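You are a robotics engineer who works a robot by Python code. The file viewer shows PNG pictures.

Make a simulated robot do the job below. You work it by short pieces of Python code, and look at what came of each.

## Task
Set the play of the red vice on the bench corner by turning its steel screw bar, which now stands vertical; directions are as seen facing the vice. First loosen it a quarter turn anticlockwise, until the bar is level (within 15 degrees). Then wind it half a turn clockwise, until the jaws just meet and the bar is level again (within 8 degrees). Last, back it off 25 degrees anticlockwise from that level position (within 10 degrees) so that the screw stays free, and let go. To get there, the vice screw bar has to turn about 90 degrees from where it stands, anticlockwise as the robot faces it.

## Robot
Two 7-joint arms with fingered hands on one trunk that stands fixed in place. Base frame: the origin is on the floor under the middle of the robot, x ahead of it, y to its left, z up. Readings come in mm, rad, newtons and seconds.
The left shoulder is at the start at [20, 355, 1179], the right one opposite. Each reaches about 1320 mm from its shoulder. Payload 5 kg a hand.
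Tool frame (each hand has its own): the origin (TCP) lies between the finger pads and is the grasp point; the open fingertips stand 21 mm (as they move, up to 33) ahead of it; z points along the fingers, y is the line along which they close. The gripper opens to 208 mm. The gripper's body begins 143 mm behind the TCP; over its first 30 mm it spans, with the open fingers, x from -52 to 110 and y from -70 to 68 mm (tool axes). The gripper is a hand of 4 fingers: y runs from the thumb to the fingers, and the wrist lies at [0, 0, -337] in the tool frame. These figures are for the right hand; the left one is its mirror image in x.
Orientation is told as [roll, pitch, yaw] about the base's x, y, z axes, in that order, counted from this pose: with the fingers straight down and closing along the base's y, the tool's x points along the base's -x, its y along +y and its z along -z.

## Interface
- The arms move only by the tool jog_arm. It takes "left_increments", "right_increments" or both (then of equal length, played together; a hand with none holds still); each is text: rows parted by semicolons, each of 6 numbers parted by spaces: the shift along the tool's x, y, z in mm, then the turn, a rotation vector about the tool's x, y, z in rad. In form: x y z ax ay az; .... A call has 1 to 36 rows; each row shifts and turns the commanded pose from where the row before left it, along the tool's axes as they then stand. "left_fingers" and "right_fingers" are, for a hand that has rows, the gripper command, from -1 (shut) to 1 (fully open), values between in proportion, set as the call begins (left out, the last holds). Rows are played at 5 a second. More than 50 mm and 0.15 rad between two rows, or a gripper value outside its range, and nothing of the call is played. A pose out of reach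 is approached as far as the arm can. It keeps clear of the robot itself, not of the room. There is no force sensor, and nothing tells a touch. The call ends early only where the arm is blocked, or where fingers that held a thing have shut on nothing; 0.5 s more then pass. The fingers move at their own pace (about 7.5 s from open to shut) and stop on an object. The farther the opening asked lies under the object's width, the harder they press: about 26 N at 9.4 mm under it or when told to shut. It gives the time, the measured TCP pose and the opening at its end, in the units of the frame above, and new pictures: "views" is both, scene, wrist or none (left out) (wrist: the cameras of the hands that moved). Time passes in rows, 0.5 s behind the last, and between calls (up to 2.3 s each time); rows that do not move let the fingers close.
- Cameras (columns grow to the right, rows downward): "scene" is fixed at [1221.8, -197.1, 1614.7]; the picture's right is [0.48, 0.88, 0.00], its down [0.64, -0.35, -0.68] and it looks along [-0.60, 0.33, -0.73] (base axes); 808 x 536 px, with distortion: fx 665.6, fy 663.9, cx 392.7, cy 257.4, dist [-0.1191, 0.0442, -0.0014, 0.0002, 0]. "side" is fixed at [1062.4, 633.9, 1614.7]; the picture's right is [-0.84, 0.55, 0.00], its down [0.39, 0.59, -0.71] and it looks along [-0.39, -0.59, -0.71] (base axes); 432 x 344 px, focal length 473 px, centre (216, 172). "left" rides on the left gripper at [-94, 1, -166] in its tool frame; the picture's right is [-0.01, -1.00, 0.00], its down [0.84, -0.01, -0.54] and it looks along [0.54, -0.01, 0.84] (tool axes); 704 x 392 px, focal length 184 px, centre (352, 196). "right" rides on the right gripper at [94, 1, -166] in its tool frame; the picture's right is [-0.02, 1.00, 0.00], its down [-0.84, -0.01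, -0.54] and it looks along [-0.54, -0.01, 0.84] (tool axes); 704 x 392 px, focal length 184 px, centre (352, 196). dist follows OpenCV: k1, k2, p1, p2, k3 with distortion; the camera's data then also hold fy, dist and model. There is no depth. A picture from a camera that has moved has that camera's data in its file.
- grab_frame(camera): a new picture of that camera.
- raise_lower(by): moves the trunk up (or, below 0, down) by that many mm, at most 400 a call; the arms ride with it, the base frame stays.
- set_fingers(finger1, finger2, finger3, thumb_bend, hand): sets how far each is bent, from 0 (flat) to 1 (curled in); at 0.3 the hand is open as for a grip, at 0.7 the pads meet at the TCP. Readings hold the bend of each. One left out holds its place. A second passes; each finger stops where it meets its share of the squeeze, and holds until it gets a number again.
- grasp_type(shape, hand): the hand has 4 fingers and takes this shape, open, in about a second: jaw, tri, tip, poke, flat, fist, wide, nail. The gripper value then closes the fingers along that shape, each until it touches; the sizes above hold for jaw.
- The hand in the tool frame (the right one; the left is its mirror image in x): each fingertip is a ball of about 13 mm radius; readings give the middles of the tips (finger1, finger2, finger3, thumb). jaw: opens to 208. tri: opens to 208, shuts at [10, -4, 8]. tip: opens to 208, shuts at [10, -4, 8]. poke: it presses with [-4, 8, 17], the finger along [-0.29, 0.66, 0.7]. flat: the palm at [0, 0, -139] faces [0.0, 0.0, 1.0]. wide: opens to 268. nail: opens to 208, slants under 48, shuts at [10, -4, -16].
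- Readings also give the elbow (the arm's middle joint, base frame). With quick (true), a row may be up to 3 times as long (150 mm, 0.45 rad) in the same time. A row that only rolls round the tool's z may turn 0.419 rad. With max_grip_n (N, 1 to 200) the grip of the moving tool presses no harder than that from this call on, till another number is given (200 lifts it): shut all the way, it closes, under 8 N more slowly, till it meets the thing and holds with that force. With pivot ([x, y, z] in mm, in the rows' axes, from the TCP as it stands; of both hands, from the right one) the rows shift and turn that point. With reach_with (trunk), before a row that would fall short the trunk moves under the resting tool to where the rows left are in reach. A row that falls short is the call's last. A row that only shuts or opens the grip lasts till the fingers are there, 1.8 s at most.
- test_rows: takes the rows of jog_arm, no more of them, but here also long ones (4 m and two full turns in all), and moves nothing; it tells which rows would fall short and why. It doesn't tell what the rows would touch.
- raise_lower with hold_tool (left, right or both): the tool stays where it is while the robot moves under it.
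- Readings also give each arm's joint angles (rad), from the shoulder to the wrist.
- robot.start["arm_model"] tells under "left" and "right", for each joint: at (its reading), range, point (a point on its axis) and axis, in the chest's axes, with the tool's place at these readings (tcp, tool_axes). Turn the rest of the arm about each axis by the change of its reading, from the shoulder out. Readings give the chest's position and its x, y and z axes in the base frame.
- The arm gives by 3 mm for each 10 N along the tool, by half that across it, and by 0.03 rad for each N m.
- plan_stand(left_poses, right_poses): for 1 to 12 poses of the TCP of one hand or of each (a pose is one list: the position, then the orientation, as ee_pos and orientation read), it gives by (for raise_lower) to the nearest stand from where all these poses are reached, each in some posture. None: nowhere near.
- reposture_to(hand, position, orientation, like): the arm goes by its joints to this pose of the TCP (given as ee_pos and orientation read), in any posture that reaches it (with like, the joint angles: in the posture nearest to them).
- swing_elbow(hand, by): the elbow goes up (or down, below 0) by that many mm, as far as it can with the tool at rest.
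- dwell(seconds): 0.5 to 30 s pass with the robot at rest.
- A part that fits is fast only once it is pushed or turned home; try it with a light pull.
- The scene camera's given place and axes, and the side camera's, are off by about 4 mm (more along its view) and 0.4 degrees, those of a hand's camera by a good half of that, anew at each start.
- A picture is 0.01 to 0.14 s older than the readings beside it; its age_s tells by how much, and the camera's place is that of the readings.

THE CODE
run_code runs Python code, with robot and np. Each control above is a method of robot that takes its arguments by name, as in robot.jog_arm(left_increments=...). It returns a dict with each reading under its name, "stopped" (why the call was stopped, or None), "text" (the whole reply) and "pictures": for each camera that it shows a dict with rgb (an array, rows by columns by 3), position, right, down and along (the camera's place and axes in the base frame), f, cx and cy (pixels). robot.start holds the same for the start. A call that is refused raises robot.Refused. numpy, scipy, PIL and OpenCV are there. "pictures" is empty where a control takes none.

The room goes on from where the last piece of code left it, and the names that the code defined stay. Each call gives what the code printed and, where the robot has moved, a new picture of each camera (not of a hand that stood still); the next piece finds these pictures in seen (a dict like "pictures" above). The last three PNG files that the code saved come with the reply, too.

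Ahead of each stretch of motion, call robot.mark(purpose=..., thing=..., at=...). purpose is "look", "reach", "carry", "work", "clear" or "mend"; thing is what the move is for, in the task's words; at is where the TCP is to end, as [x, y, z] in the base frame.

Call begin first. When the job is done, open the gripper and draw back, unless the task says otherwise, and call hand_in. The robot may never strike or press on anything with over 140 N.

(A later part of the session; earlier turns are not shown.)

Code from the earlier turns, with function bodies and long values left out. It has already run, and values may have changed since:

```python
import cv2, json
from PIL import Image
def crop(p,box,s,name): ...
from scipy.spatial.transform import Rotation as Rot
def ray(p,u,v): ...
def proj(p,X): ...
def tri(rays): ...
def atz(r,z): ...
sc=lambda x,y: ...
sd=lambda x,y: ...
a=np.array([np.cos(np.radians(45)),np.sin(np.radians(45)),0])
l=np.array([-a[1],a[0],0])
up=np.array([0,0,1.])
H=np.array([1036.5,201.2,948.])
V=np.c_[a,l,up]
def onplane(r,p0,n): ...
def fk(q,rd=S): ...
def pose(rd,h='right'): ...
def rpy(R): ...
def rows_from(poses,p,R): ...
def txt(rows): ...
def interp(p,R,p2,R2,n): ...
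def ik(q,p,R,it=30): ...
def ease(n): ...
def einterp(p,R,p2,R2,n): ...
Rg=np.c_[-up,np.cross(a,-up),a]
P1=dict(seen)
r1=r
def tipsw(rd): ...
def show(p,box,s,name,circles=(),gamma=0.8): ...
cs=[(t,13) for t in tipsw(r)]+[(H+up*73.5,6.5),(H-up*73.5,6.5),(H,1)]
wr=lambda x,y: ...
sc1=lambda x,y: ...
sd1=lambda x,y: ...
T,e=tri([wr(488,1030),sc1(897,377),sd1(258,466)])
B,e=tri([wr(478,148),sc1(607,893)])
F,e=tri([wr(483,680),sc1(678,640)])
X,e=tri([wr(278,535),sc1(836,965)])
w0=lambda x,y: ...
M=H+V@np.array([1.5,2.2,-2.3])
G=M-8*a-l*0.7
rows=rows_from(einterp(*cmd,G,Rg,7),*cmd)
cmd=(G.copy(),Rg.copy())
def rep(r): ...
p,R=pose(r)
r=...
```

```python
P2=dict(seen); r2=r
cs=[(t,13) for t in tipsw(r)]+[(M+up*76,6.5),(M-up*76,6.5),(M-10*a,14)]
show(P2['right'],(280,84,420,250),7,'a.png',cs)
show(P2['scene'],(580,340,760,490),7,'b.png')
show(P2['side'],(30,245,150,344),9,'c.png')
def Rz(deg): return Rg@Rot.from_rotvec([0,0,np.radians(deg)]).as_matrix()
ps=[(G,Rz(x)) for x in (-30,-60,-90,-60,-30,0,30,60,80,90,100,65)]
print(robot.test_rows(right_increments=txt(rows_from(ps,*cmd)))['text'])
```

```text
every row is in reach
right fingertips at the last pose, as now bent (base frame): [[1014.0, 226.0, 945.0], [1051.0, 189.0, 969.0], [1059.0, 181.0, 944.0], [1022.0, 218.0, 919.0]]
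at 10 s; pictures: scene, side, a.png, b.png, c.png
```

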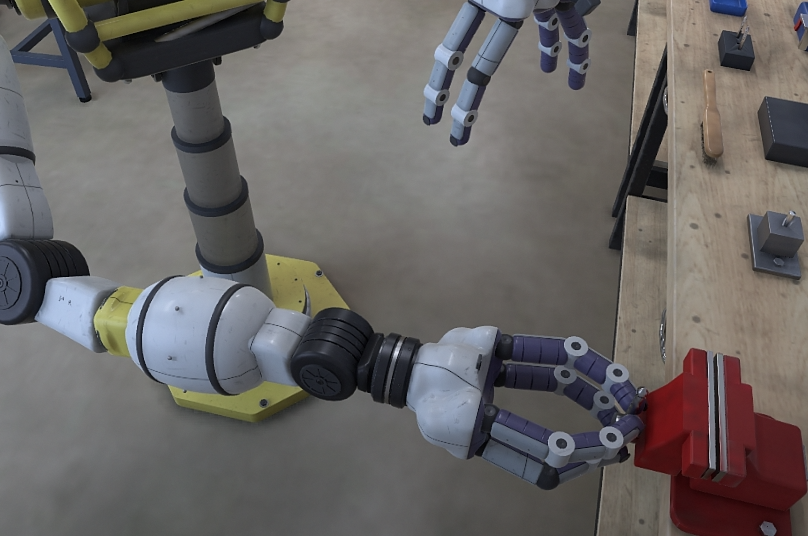

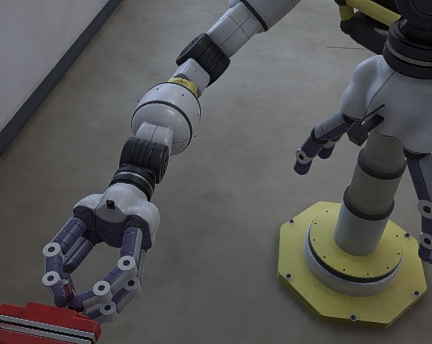

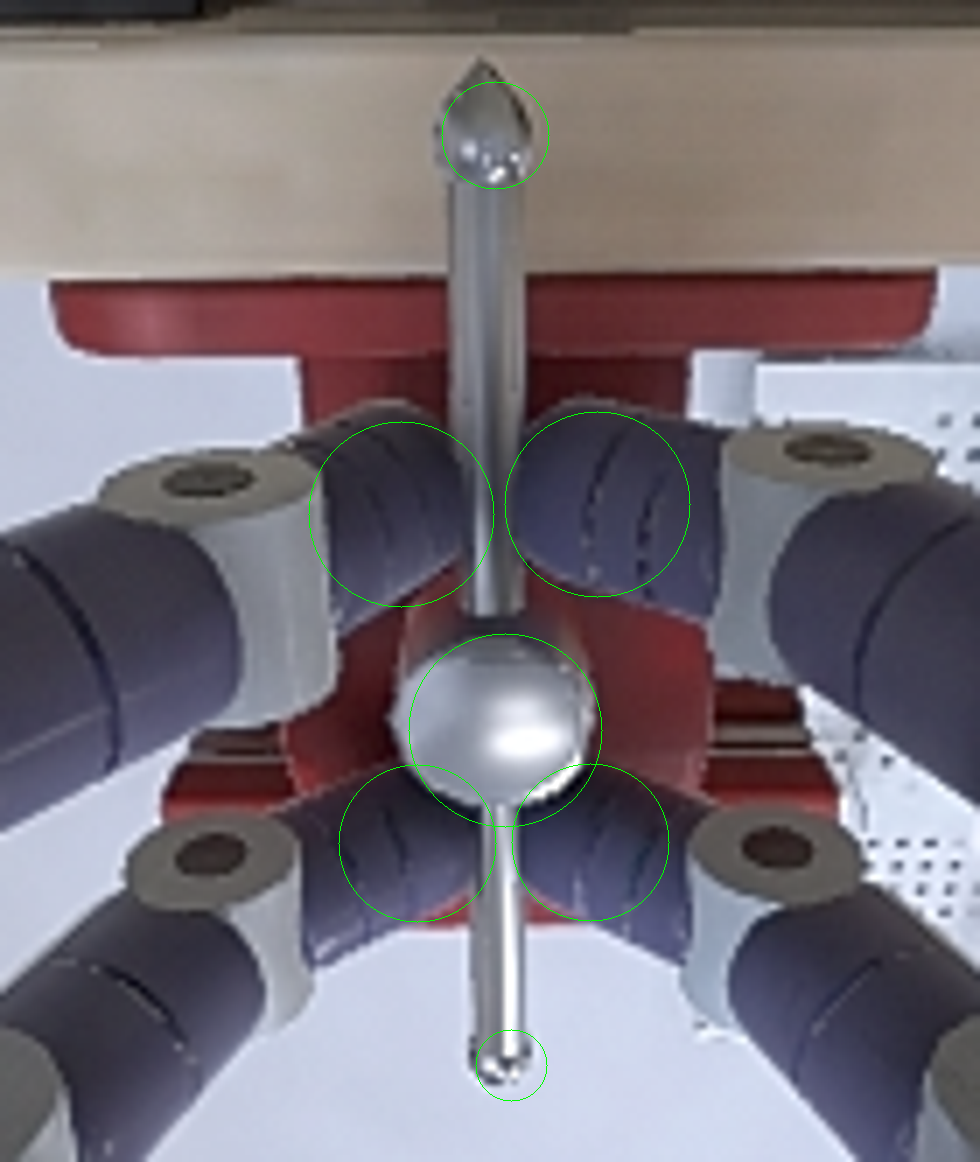

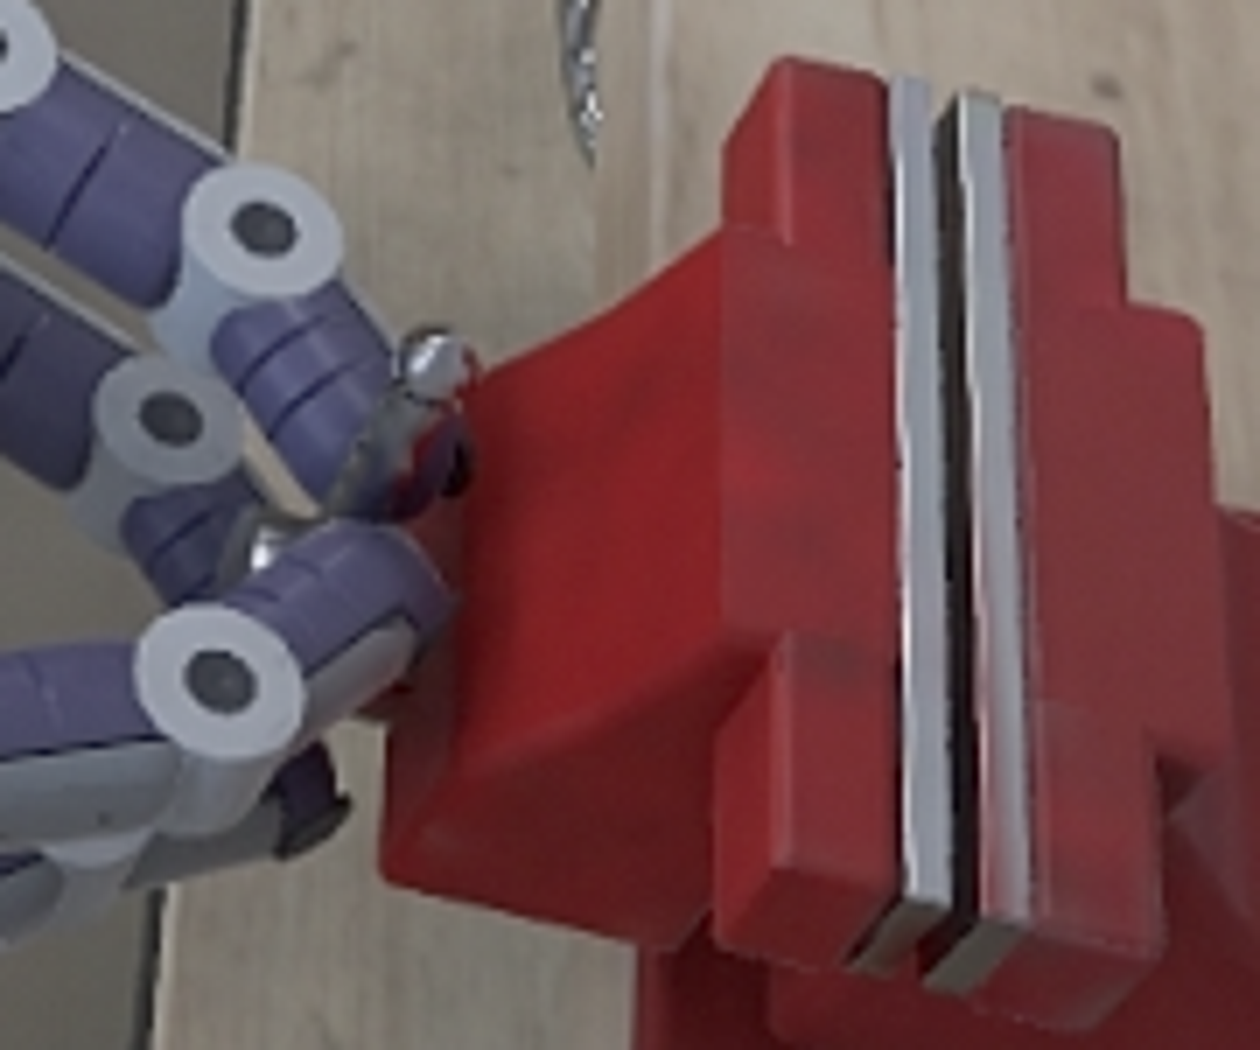

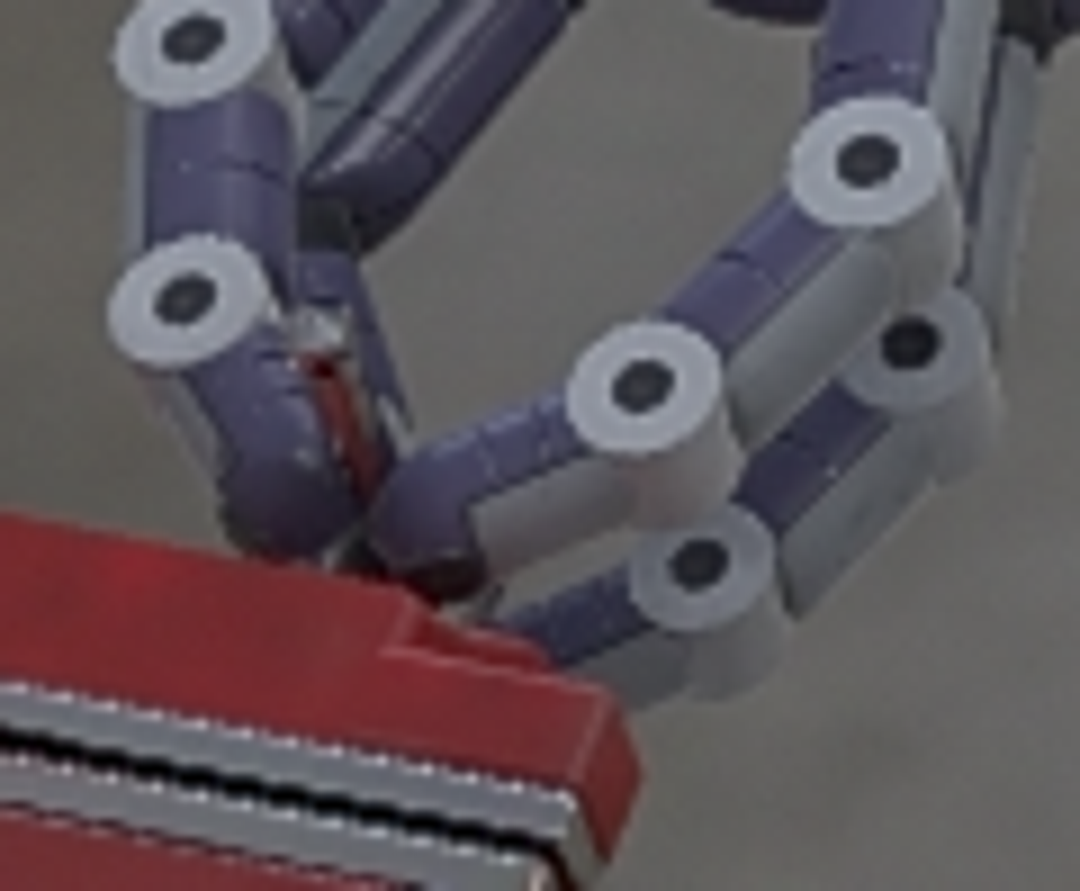

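```python
ang=0.
def turn(to,n,pos=None):
    global ang,cmd
    pos=cmd[0] if pos is None else pos
    ps=[(cmd[0]+(pos-cmd[0])*s,Rz(ang+(to-ang)*s)) for s in ease(n)]
    rows=rows_from(ps,*cmd)
    robot.mark(purpose='work',thing='vice screw bar',at=[float(x) for x in pos])
    r=robot.jog_arm(right_increments=txt(rows),views='both')
    ang=to;cmd=(pos.copy(),Rz(to)); rep(r); return r
def views(r,deg):
    Pp=r['pictures']; d=Rz(deg)[:,0]
    cs=[(M+d*76,6.5),(M-d*76,6.5)]
    show(Pp['right'],(262,74,442,260),6,'a.png',cs)
    show(Pp['scene'],(570,335,770,515),6,'b.png',cs)
r=turn(-90,17); r3=r; views(r,-90)
```

```text
t 13.3 stopped None pos [-7.44  -0.503 -0.2  ] rot [ -0.027   0.314 -89.713] w 6.8
  tips [[29.2, 13.1, 8.2], [-29.1, 12.4, 7.0], [-28.6, -15.1, 8.2], [29.9, -15.2, 6.8]] q [0.946, 0.063, -0.942, 1.138, -2.487, 0.164, 0.105] [1.92, -3.491]
at 13 s; pictures: scene, right, side, a.png, b.png
```

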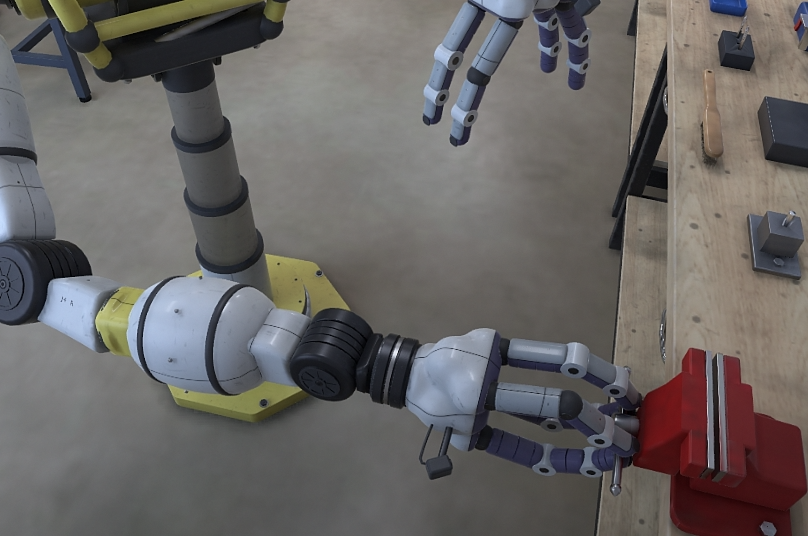

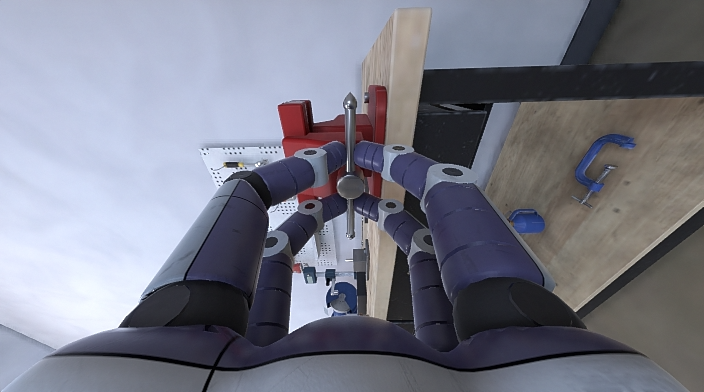

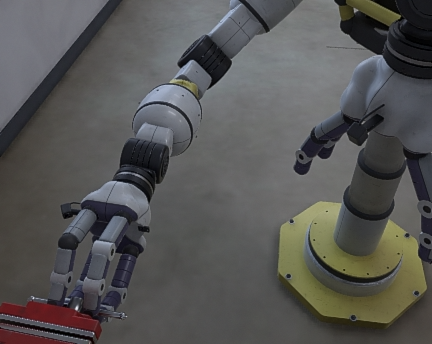

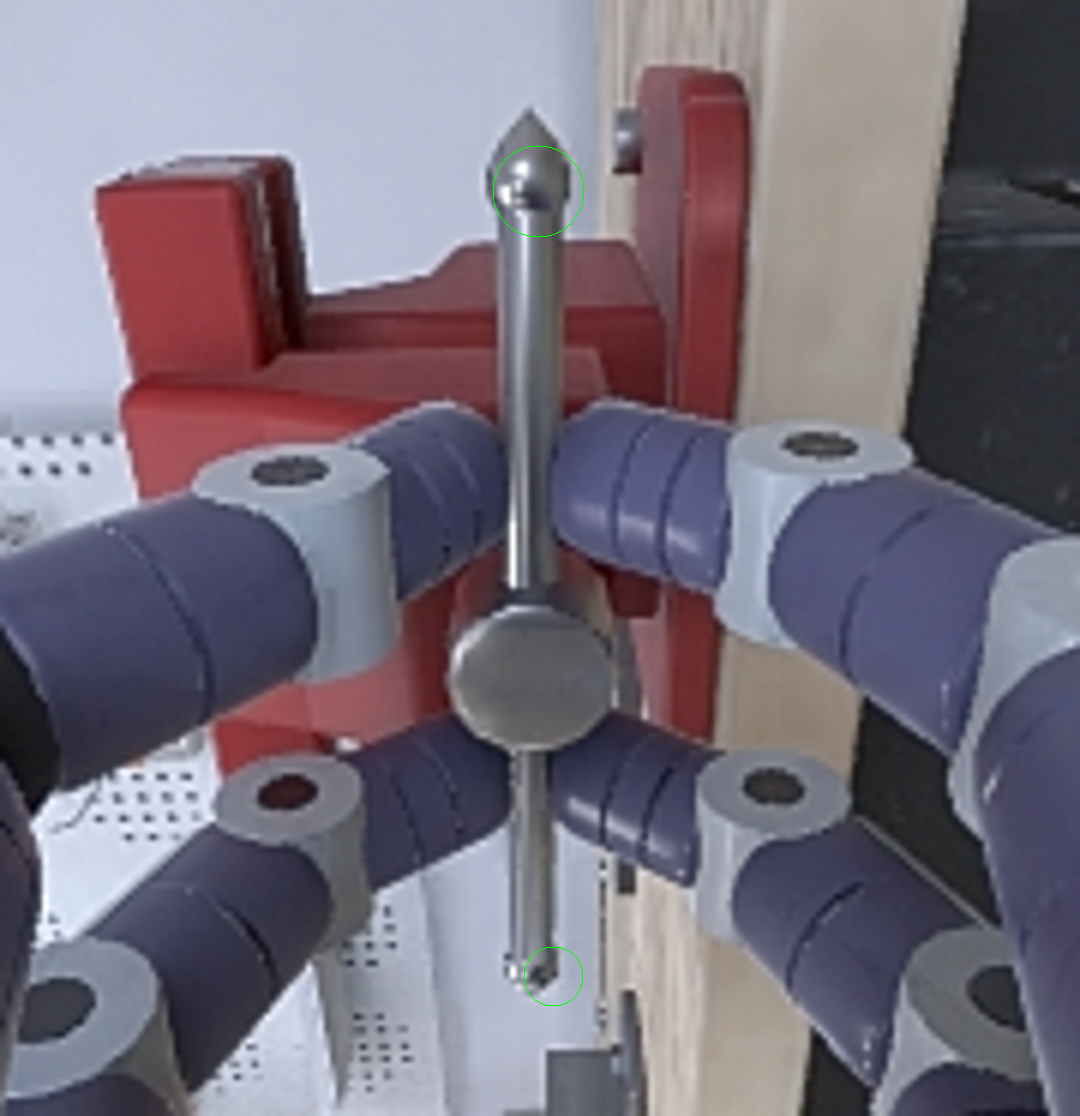

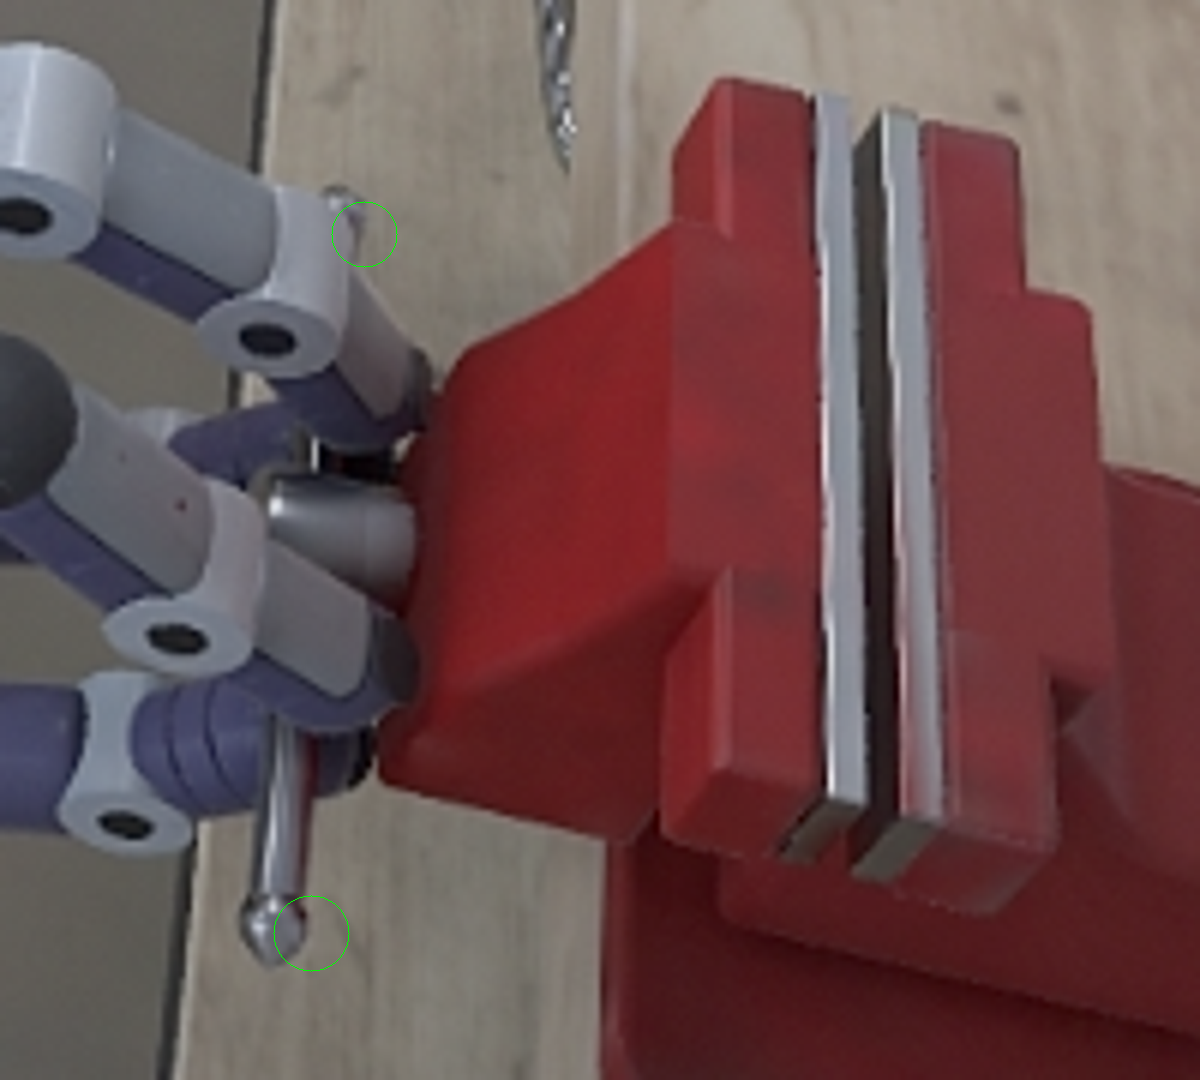

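```python
print(r['text'])
for n in (24,30,36):
    pos=G+3*a;to=90.5
    ps=[(cmd[0]+(pos-cmd[0])*s,Rz(ang+(to-ang)*s)) for s in ease(n)]
    rows=rows_from(ps,*cmd)
    print(n,np.abs(rows[:,5]).max(),robot.test_rows(right_increments=txt(rows))['text'])
```

```text
time: 13.3
left_ee_pos: [577.8, 348.2, 1067.9]
left_orientation: [0.001, -0.003, 0.146]
left_width: 207.6
left_shape: jaw
left_bend: [0.3, 0.3, 0.3, 0.3]
left_fingertips: [[-29.0, 117.2, 7.9], [28.7, 117.5, 7.7], [28.8, -117.0, 7.0], [-29.3, -116.8, 7.7]]
left_joint angles: [1.578, 0.862, -1.093, 1.976, -1.363, 2.009, -0.264]
left_elbow: [376.5, 719.9, 1200.7]
right_ee_pos: [1031.1, 198.2, 945.5]
right_orientation: [-1.567, -0.005, 2.353]
right_width: 6.8
right_shape: jaw
right_bend: [0.7, 0.7, 0.69, 0.68]
right_fingertips: [[29.2, 13.1, 8.2], [-29.1, 12.4, 7.0], [-28.6, -15.1, 8.2], [29.9, -15.2, 6.8]]
right_joint angles: [0.946, 0.063, -0.942, 1.138, -2.487, 0.164, 0.105]
right_elbow: [443.2, -357.7, 897.3]
right joints allow a turn about the tool's z of: [1.92, -3.491]
trunk travel left (down, up): [-557.0, 64.0]
chest position: [0.4, 0.4, 1179.7]
chest axes: [[1.0, 0.0, -0.0015], [0.0, 1.0, -0.0001], [0.0015, 0.0001, 1.0]]
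24 0.19643918087894216 every row is in reach
right fingertips at the last pose, as now bent (base frame): [[1018.0, 226.0, 958.0], [1058.0, 185.0, 958.0], [1059.0, 185.0, 930.0], [1016.0, 226.0, 930.0]]
30 0.1572826080073141 every row is in reach
right fingertips at the last pose, as now bent (base frame): [[1017.0, 226.0, 958.0], [1058.0, 184.0, 958.0], [1058.0, 185.0, 930.0], [1016.0, 226.0, 930.0]]
36 0.1311282596088018 every row is in reach
right fingertips at the last pose, as now bent (base frame): [[1018.0, 226.0, 958.0], [1058.0, 184.0, 958.0], [1059.0, 185.0, 930.0], [1016.0, 226.0, 930.0]]
at 13 s; pictures: scene, side
```

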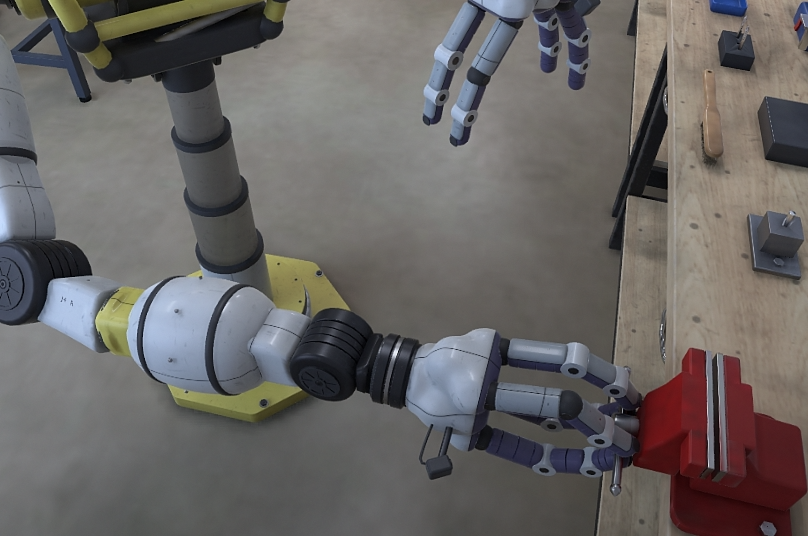

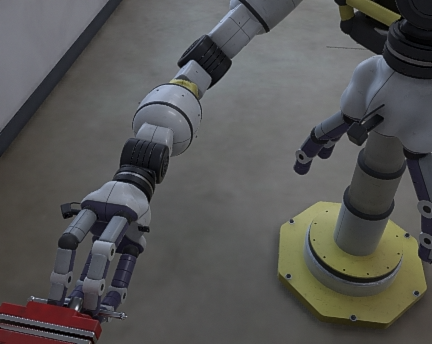

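```python
r=turn(90.5,34,G+3*a); r4=r; views(r,90)
```

```text
t 20.3 stopped None pos [-4.399 -0.856  1.1  ] rot [ 0.018  0.144 90.458] w 6.8
  tips [[29.1, 13.0, 6.3], [-28.5, 13.1, 8.4], [-29.5, -14.8, 6.8], [28.8, -15.9, 8.1]] q [0.742, -0.216, -0.368, 1.126, -2.189, 0.459, 2.351] [0.349, -6.283]
at 20 s; pictures: scene, right, side, a.png, b.png
```

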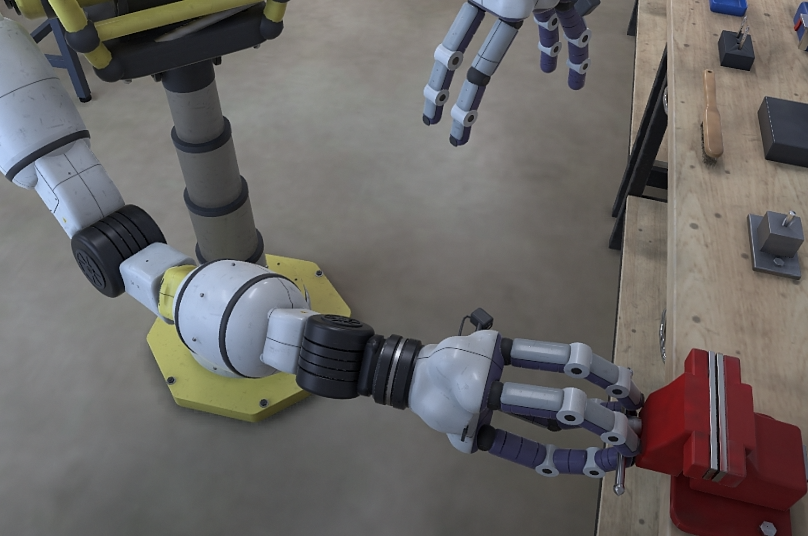

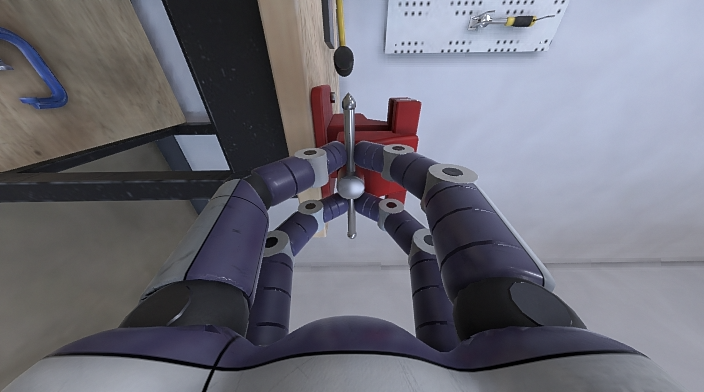

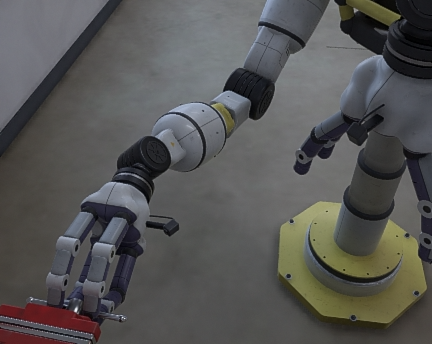

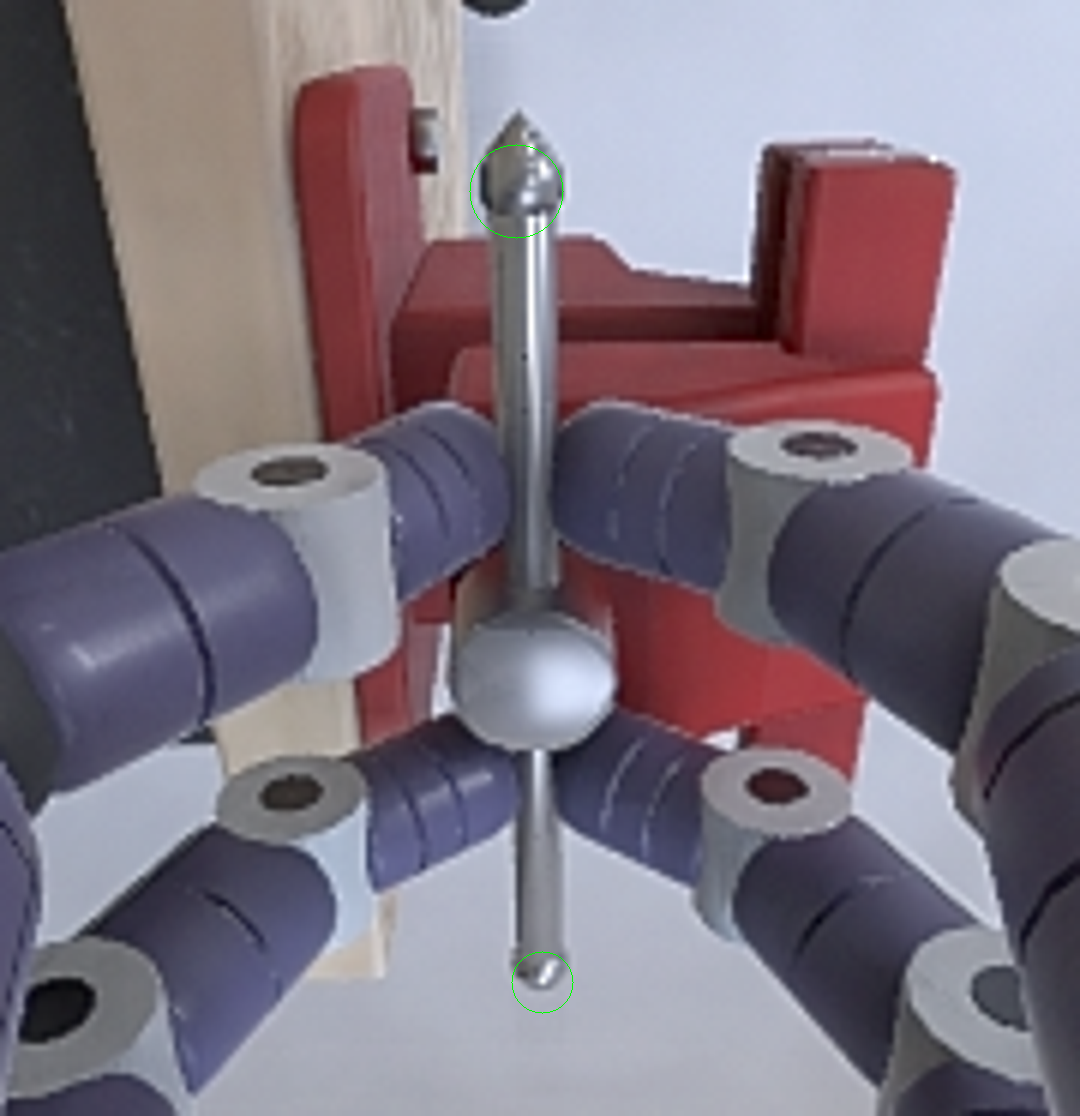

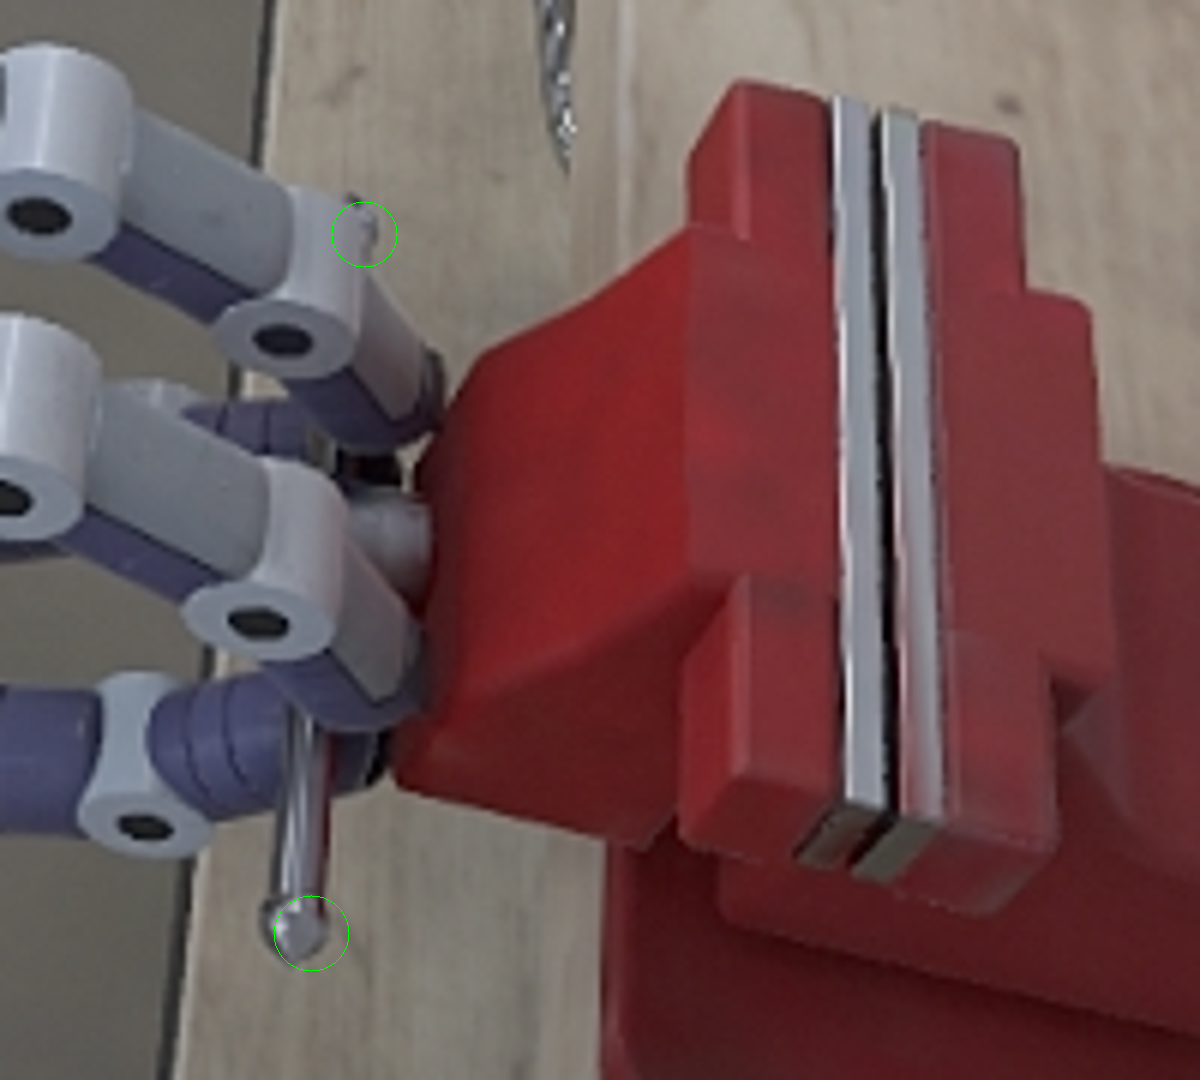

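```python
def barang(rd,near,far,ax,box=(262,74),s=6):
    p=rd['pictures']['right']
    A,B=[onplane(ray(p,box[0]+x/s+1.5-.5,box[1]+y/s+1.6-.5),M+a*ax,a) for x,y in (near,far)]
    d=(B-A)@V
    return round(float(np.degrees(np.arctan2(-d[1],d[2]))),1),round(float(np.linalg.norm(d)),1)
print('start',barang(r2,(483,128),(500,1056),0,(280,84),7))
print('loose',barang(r3,(529,172),(531,968),-1.5))
b=barang(r4,(521,178),(540,968),1.5);print('tight',b)
if abs(b[0]-90)<4:
    r=turn(64,7,G+2.5*a); r5=r; views(r,65)
```

```text
start (-0.0, 152.1)
loose (-89.0, 152.2)
tight (90.2, 152.6)
t 22.1 stopped None pos [-4.753 -0.644  0.7  ] rot [-0.082 -0.154 64.274] w 6.7
  tips [[29.2, 12.8, 7.7], [-28.5, 13.1, 8.4], [-29.5, -14.8, 6.8], [28.9, -15.3, 7.0]] q [0.782, -0.131, -0.524, 1.126, -2.162, 0.367, 2.035] [0.698, -6.283]
at 22 s; pictures: scene, right, side, a.png, b.png
```

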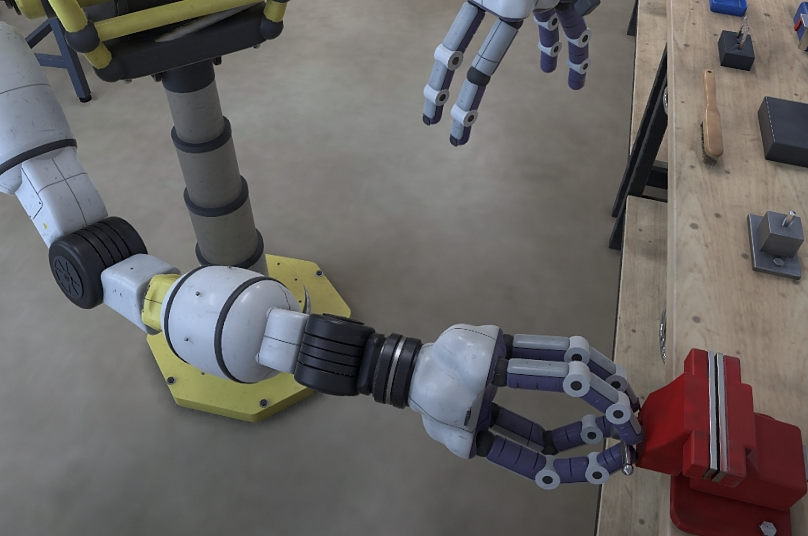

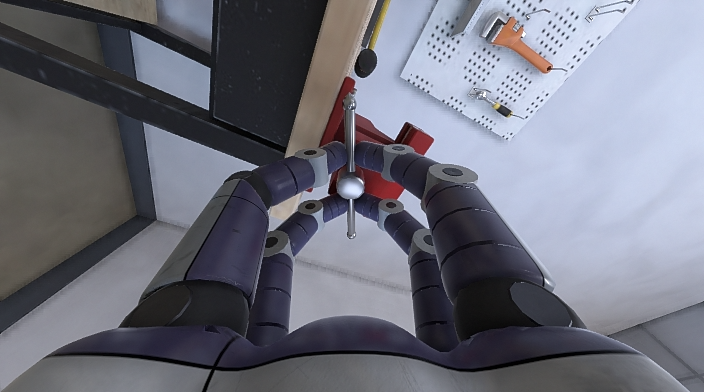

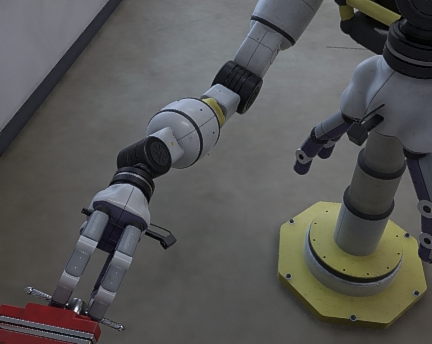

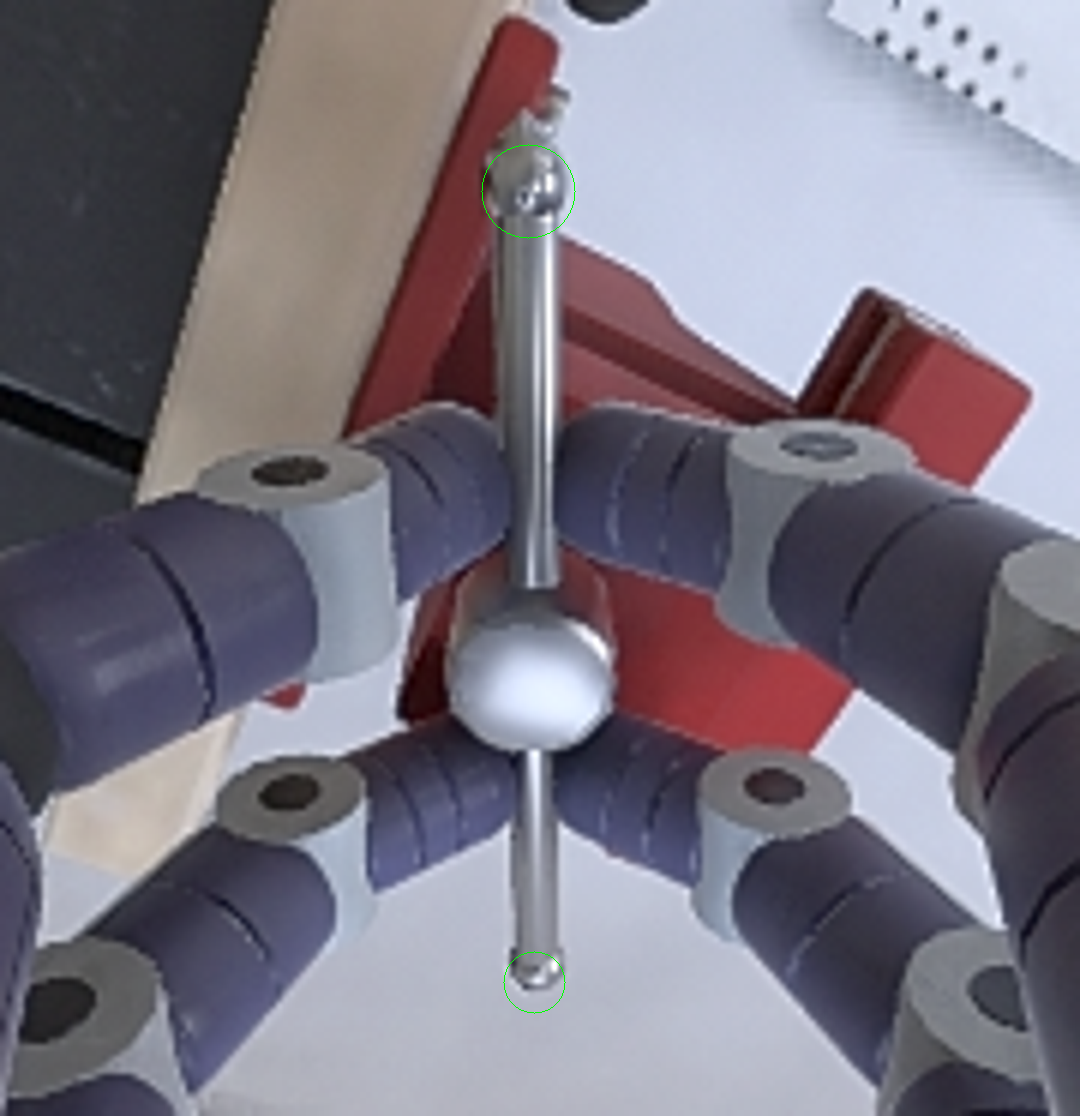

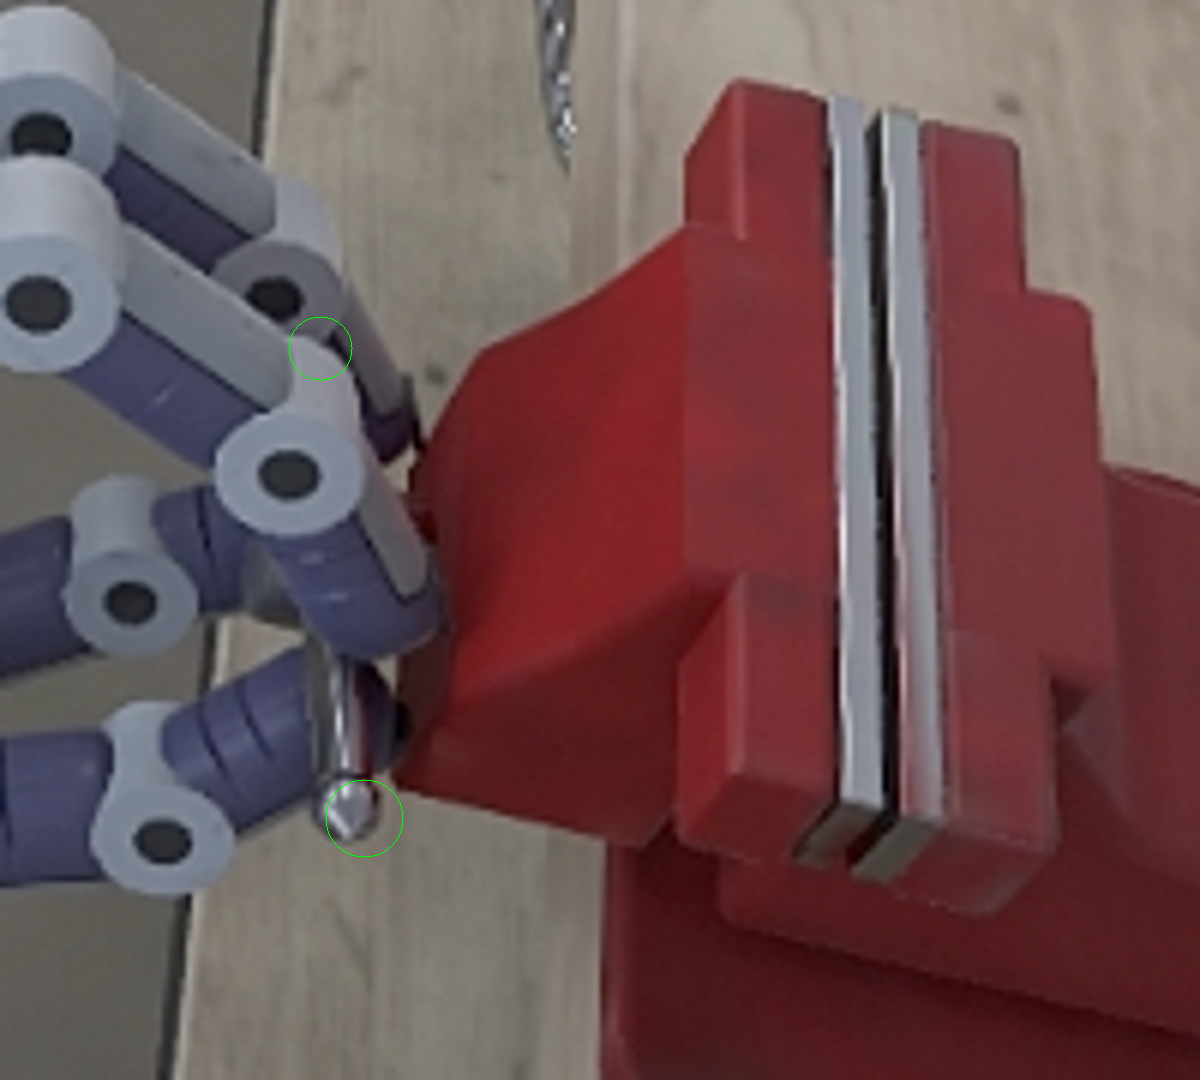

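```python
print('backed',barang(r5,(525,178),(536,968),1))
out=cmd[0]-a*130
robot.mark(purpose='clear',thing='vice screw bar',at=[float(x) for x in out])
r=robot.jog_arm(right_increments='0 0 0 0 0 0',right_fingers=-0.6); rep(r)
if r['right_width']>30:
    rows=rows_from(einterp(*cmd,out,cmd[1],9),*cmd)
    r=robot.jog_arm(right_increments=txt(rows),right_fingers=0.0,views='both'); cmd=(out,cmd[1]); rep(r); r6=r; views(r,65)
```

```text
backed (64.5, 152.1)
t 23.5 stopped None pos [-6.662 -0.291 -0.9  ] rot [ 0.02  -0.09  64.274] w 41.2
  tips [[29.3, 33.9, 7.8], [-29.3, 33.8, 9.5], [-28.6, -33.4, 8.1], [28.3, -32.8, 7.7]] q [0.777, -0.127, -0.522, 1.133, -2.169, 0.37, 2.04] [0.698, -6.283]
t 25.6 stopped None pos [-136.062   -0.149    1.1  ] rot [ 0.072 -0.058 64.274] w 103.1
  tips [[28.9, 64.6, 8.5], [-29.3, 64.7, 8.4], [-29.0, -64.4, 8.0], [28.8, -64.8, 8.1]] q [0.552, -0.016, -0.442, 1.548, -2.342, 0.546, 2.201] [1.047, -6.283]
at 26 s; pictures: scene, right, side, a.png, b.png
```

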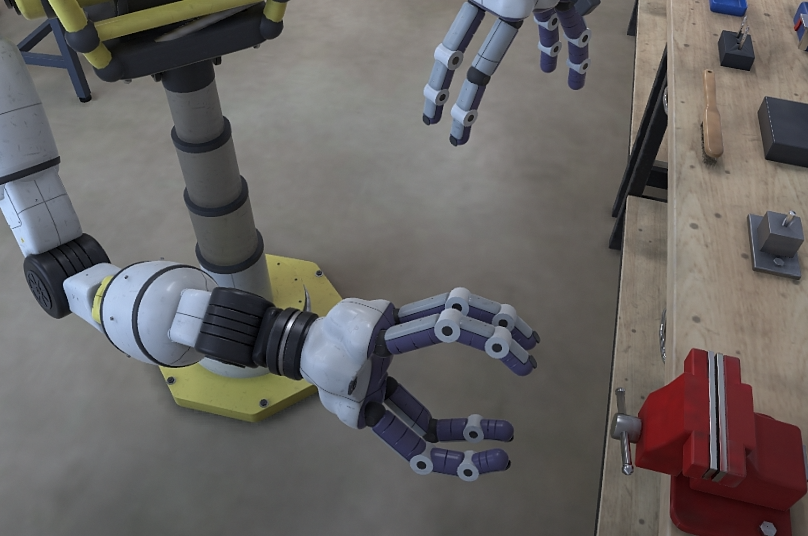

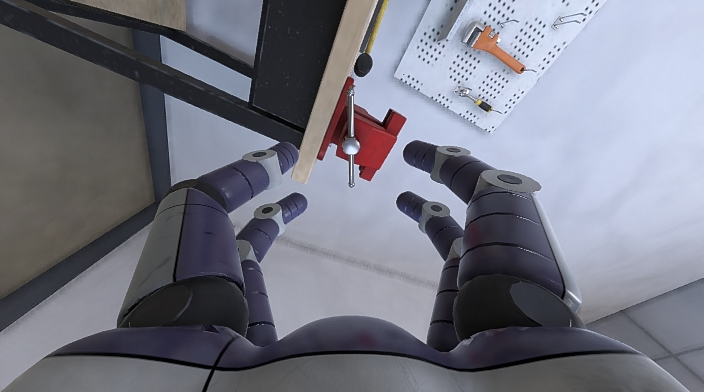

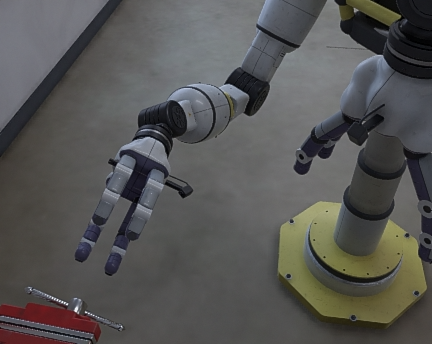

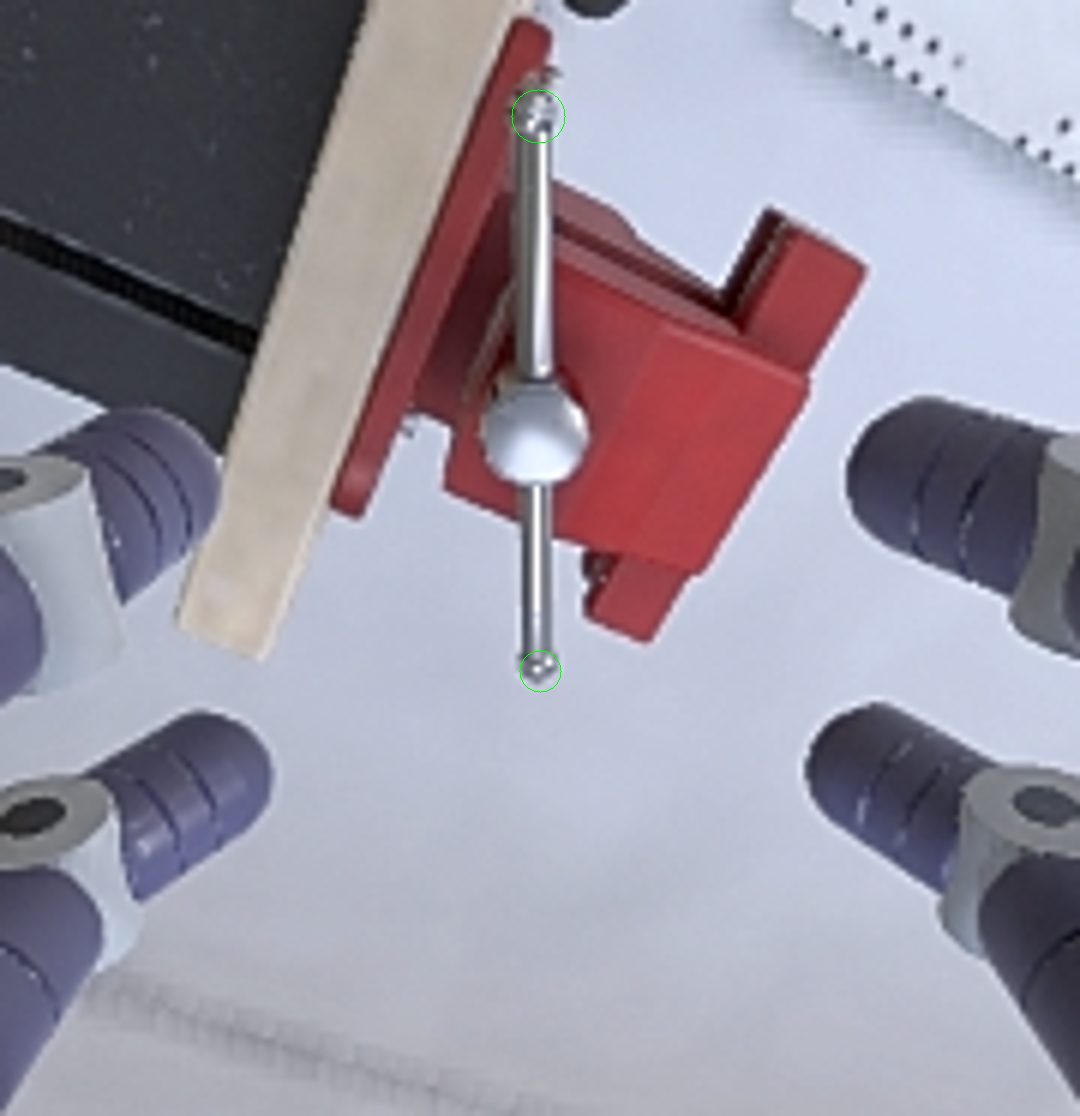

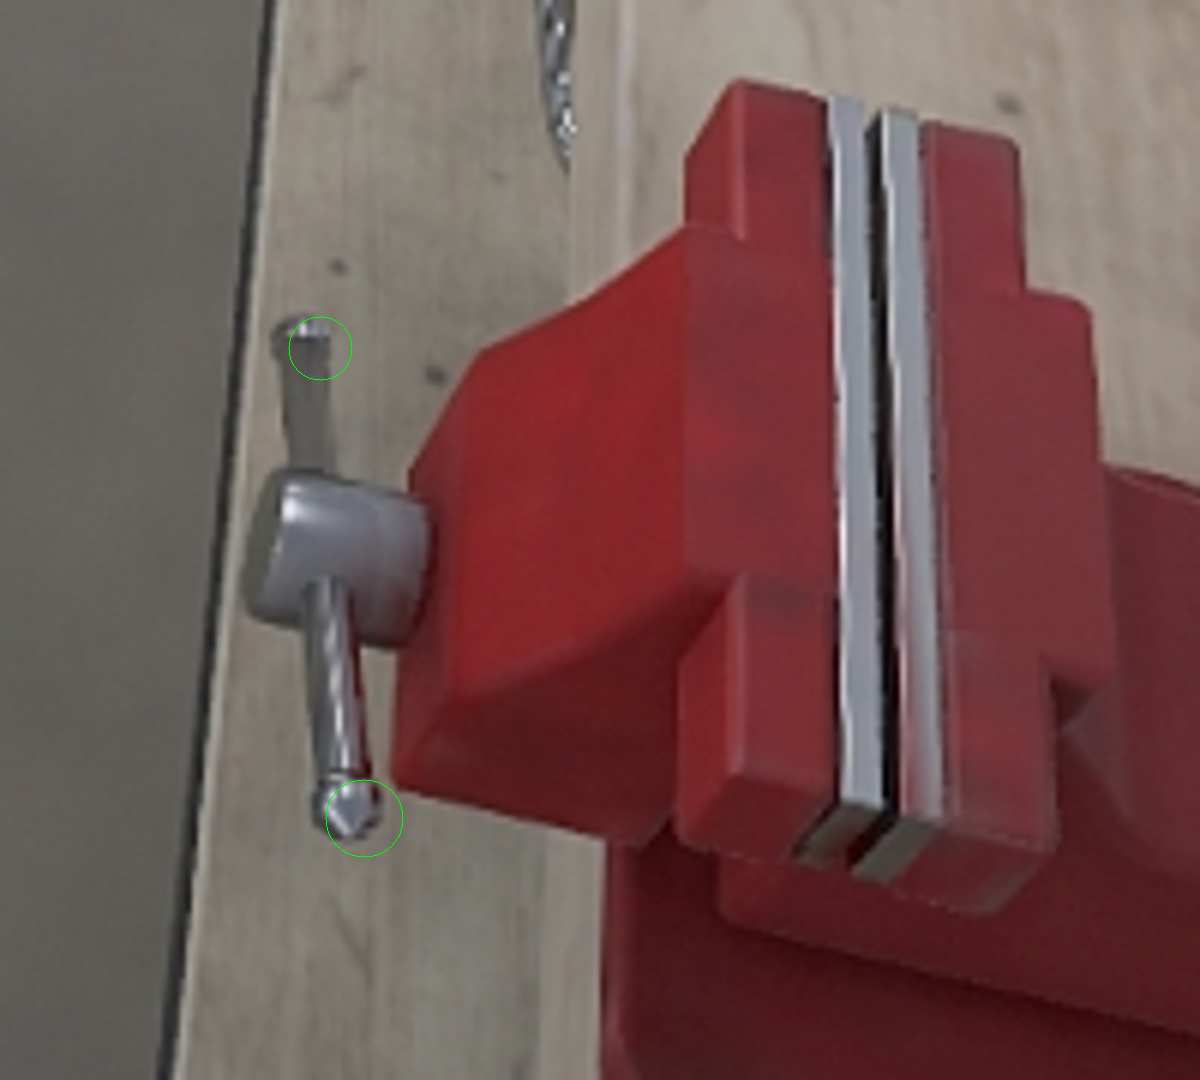

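Request:
hand_in()

```text
Handed in.
```

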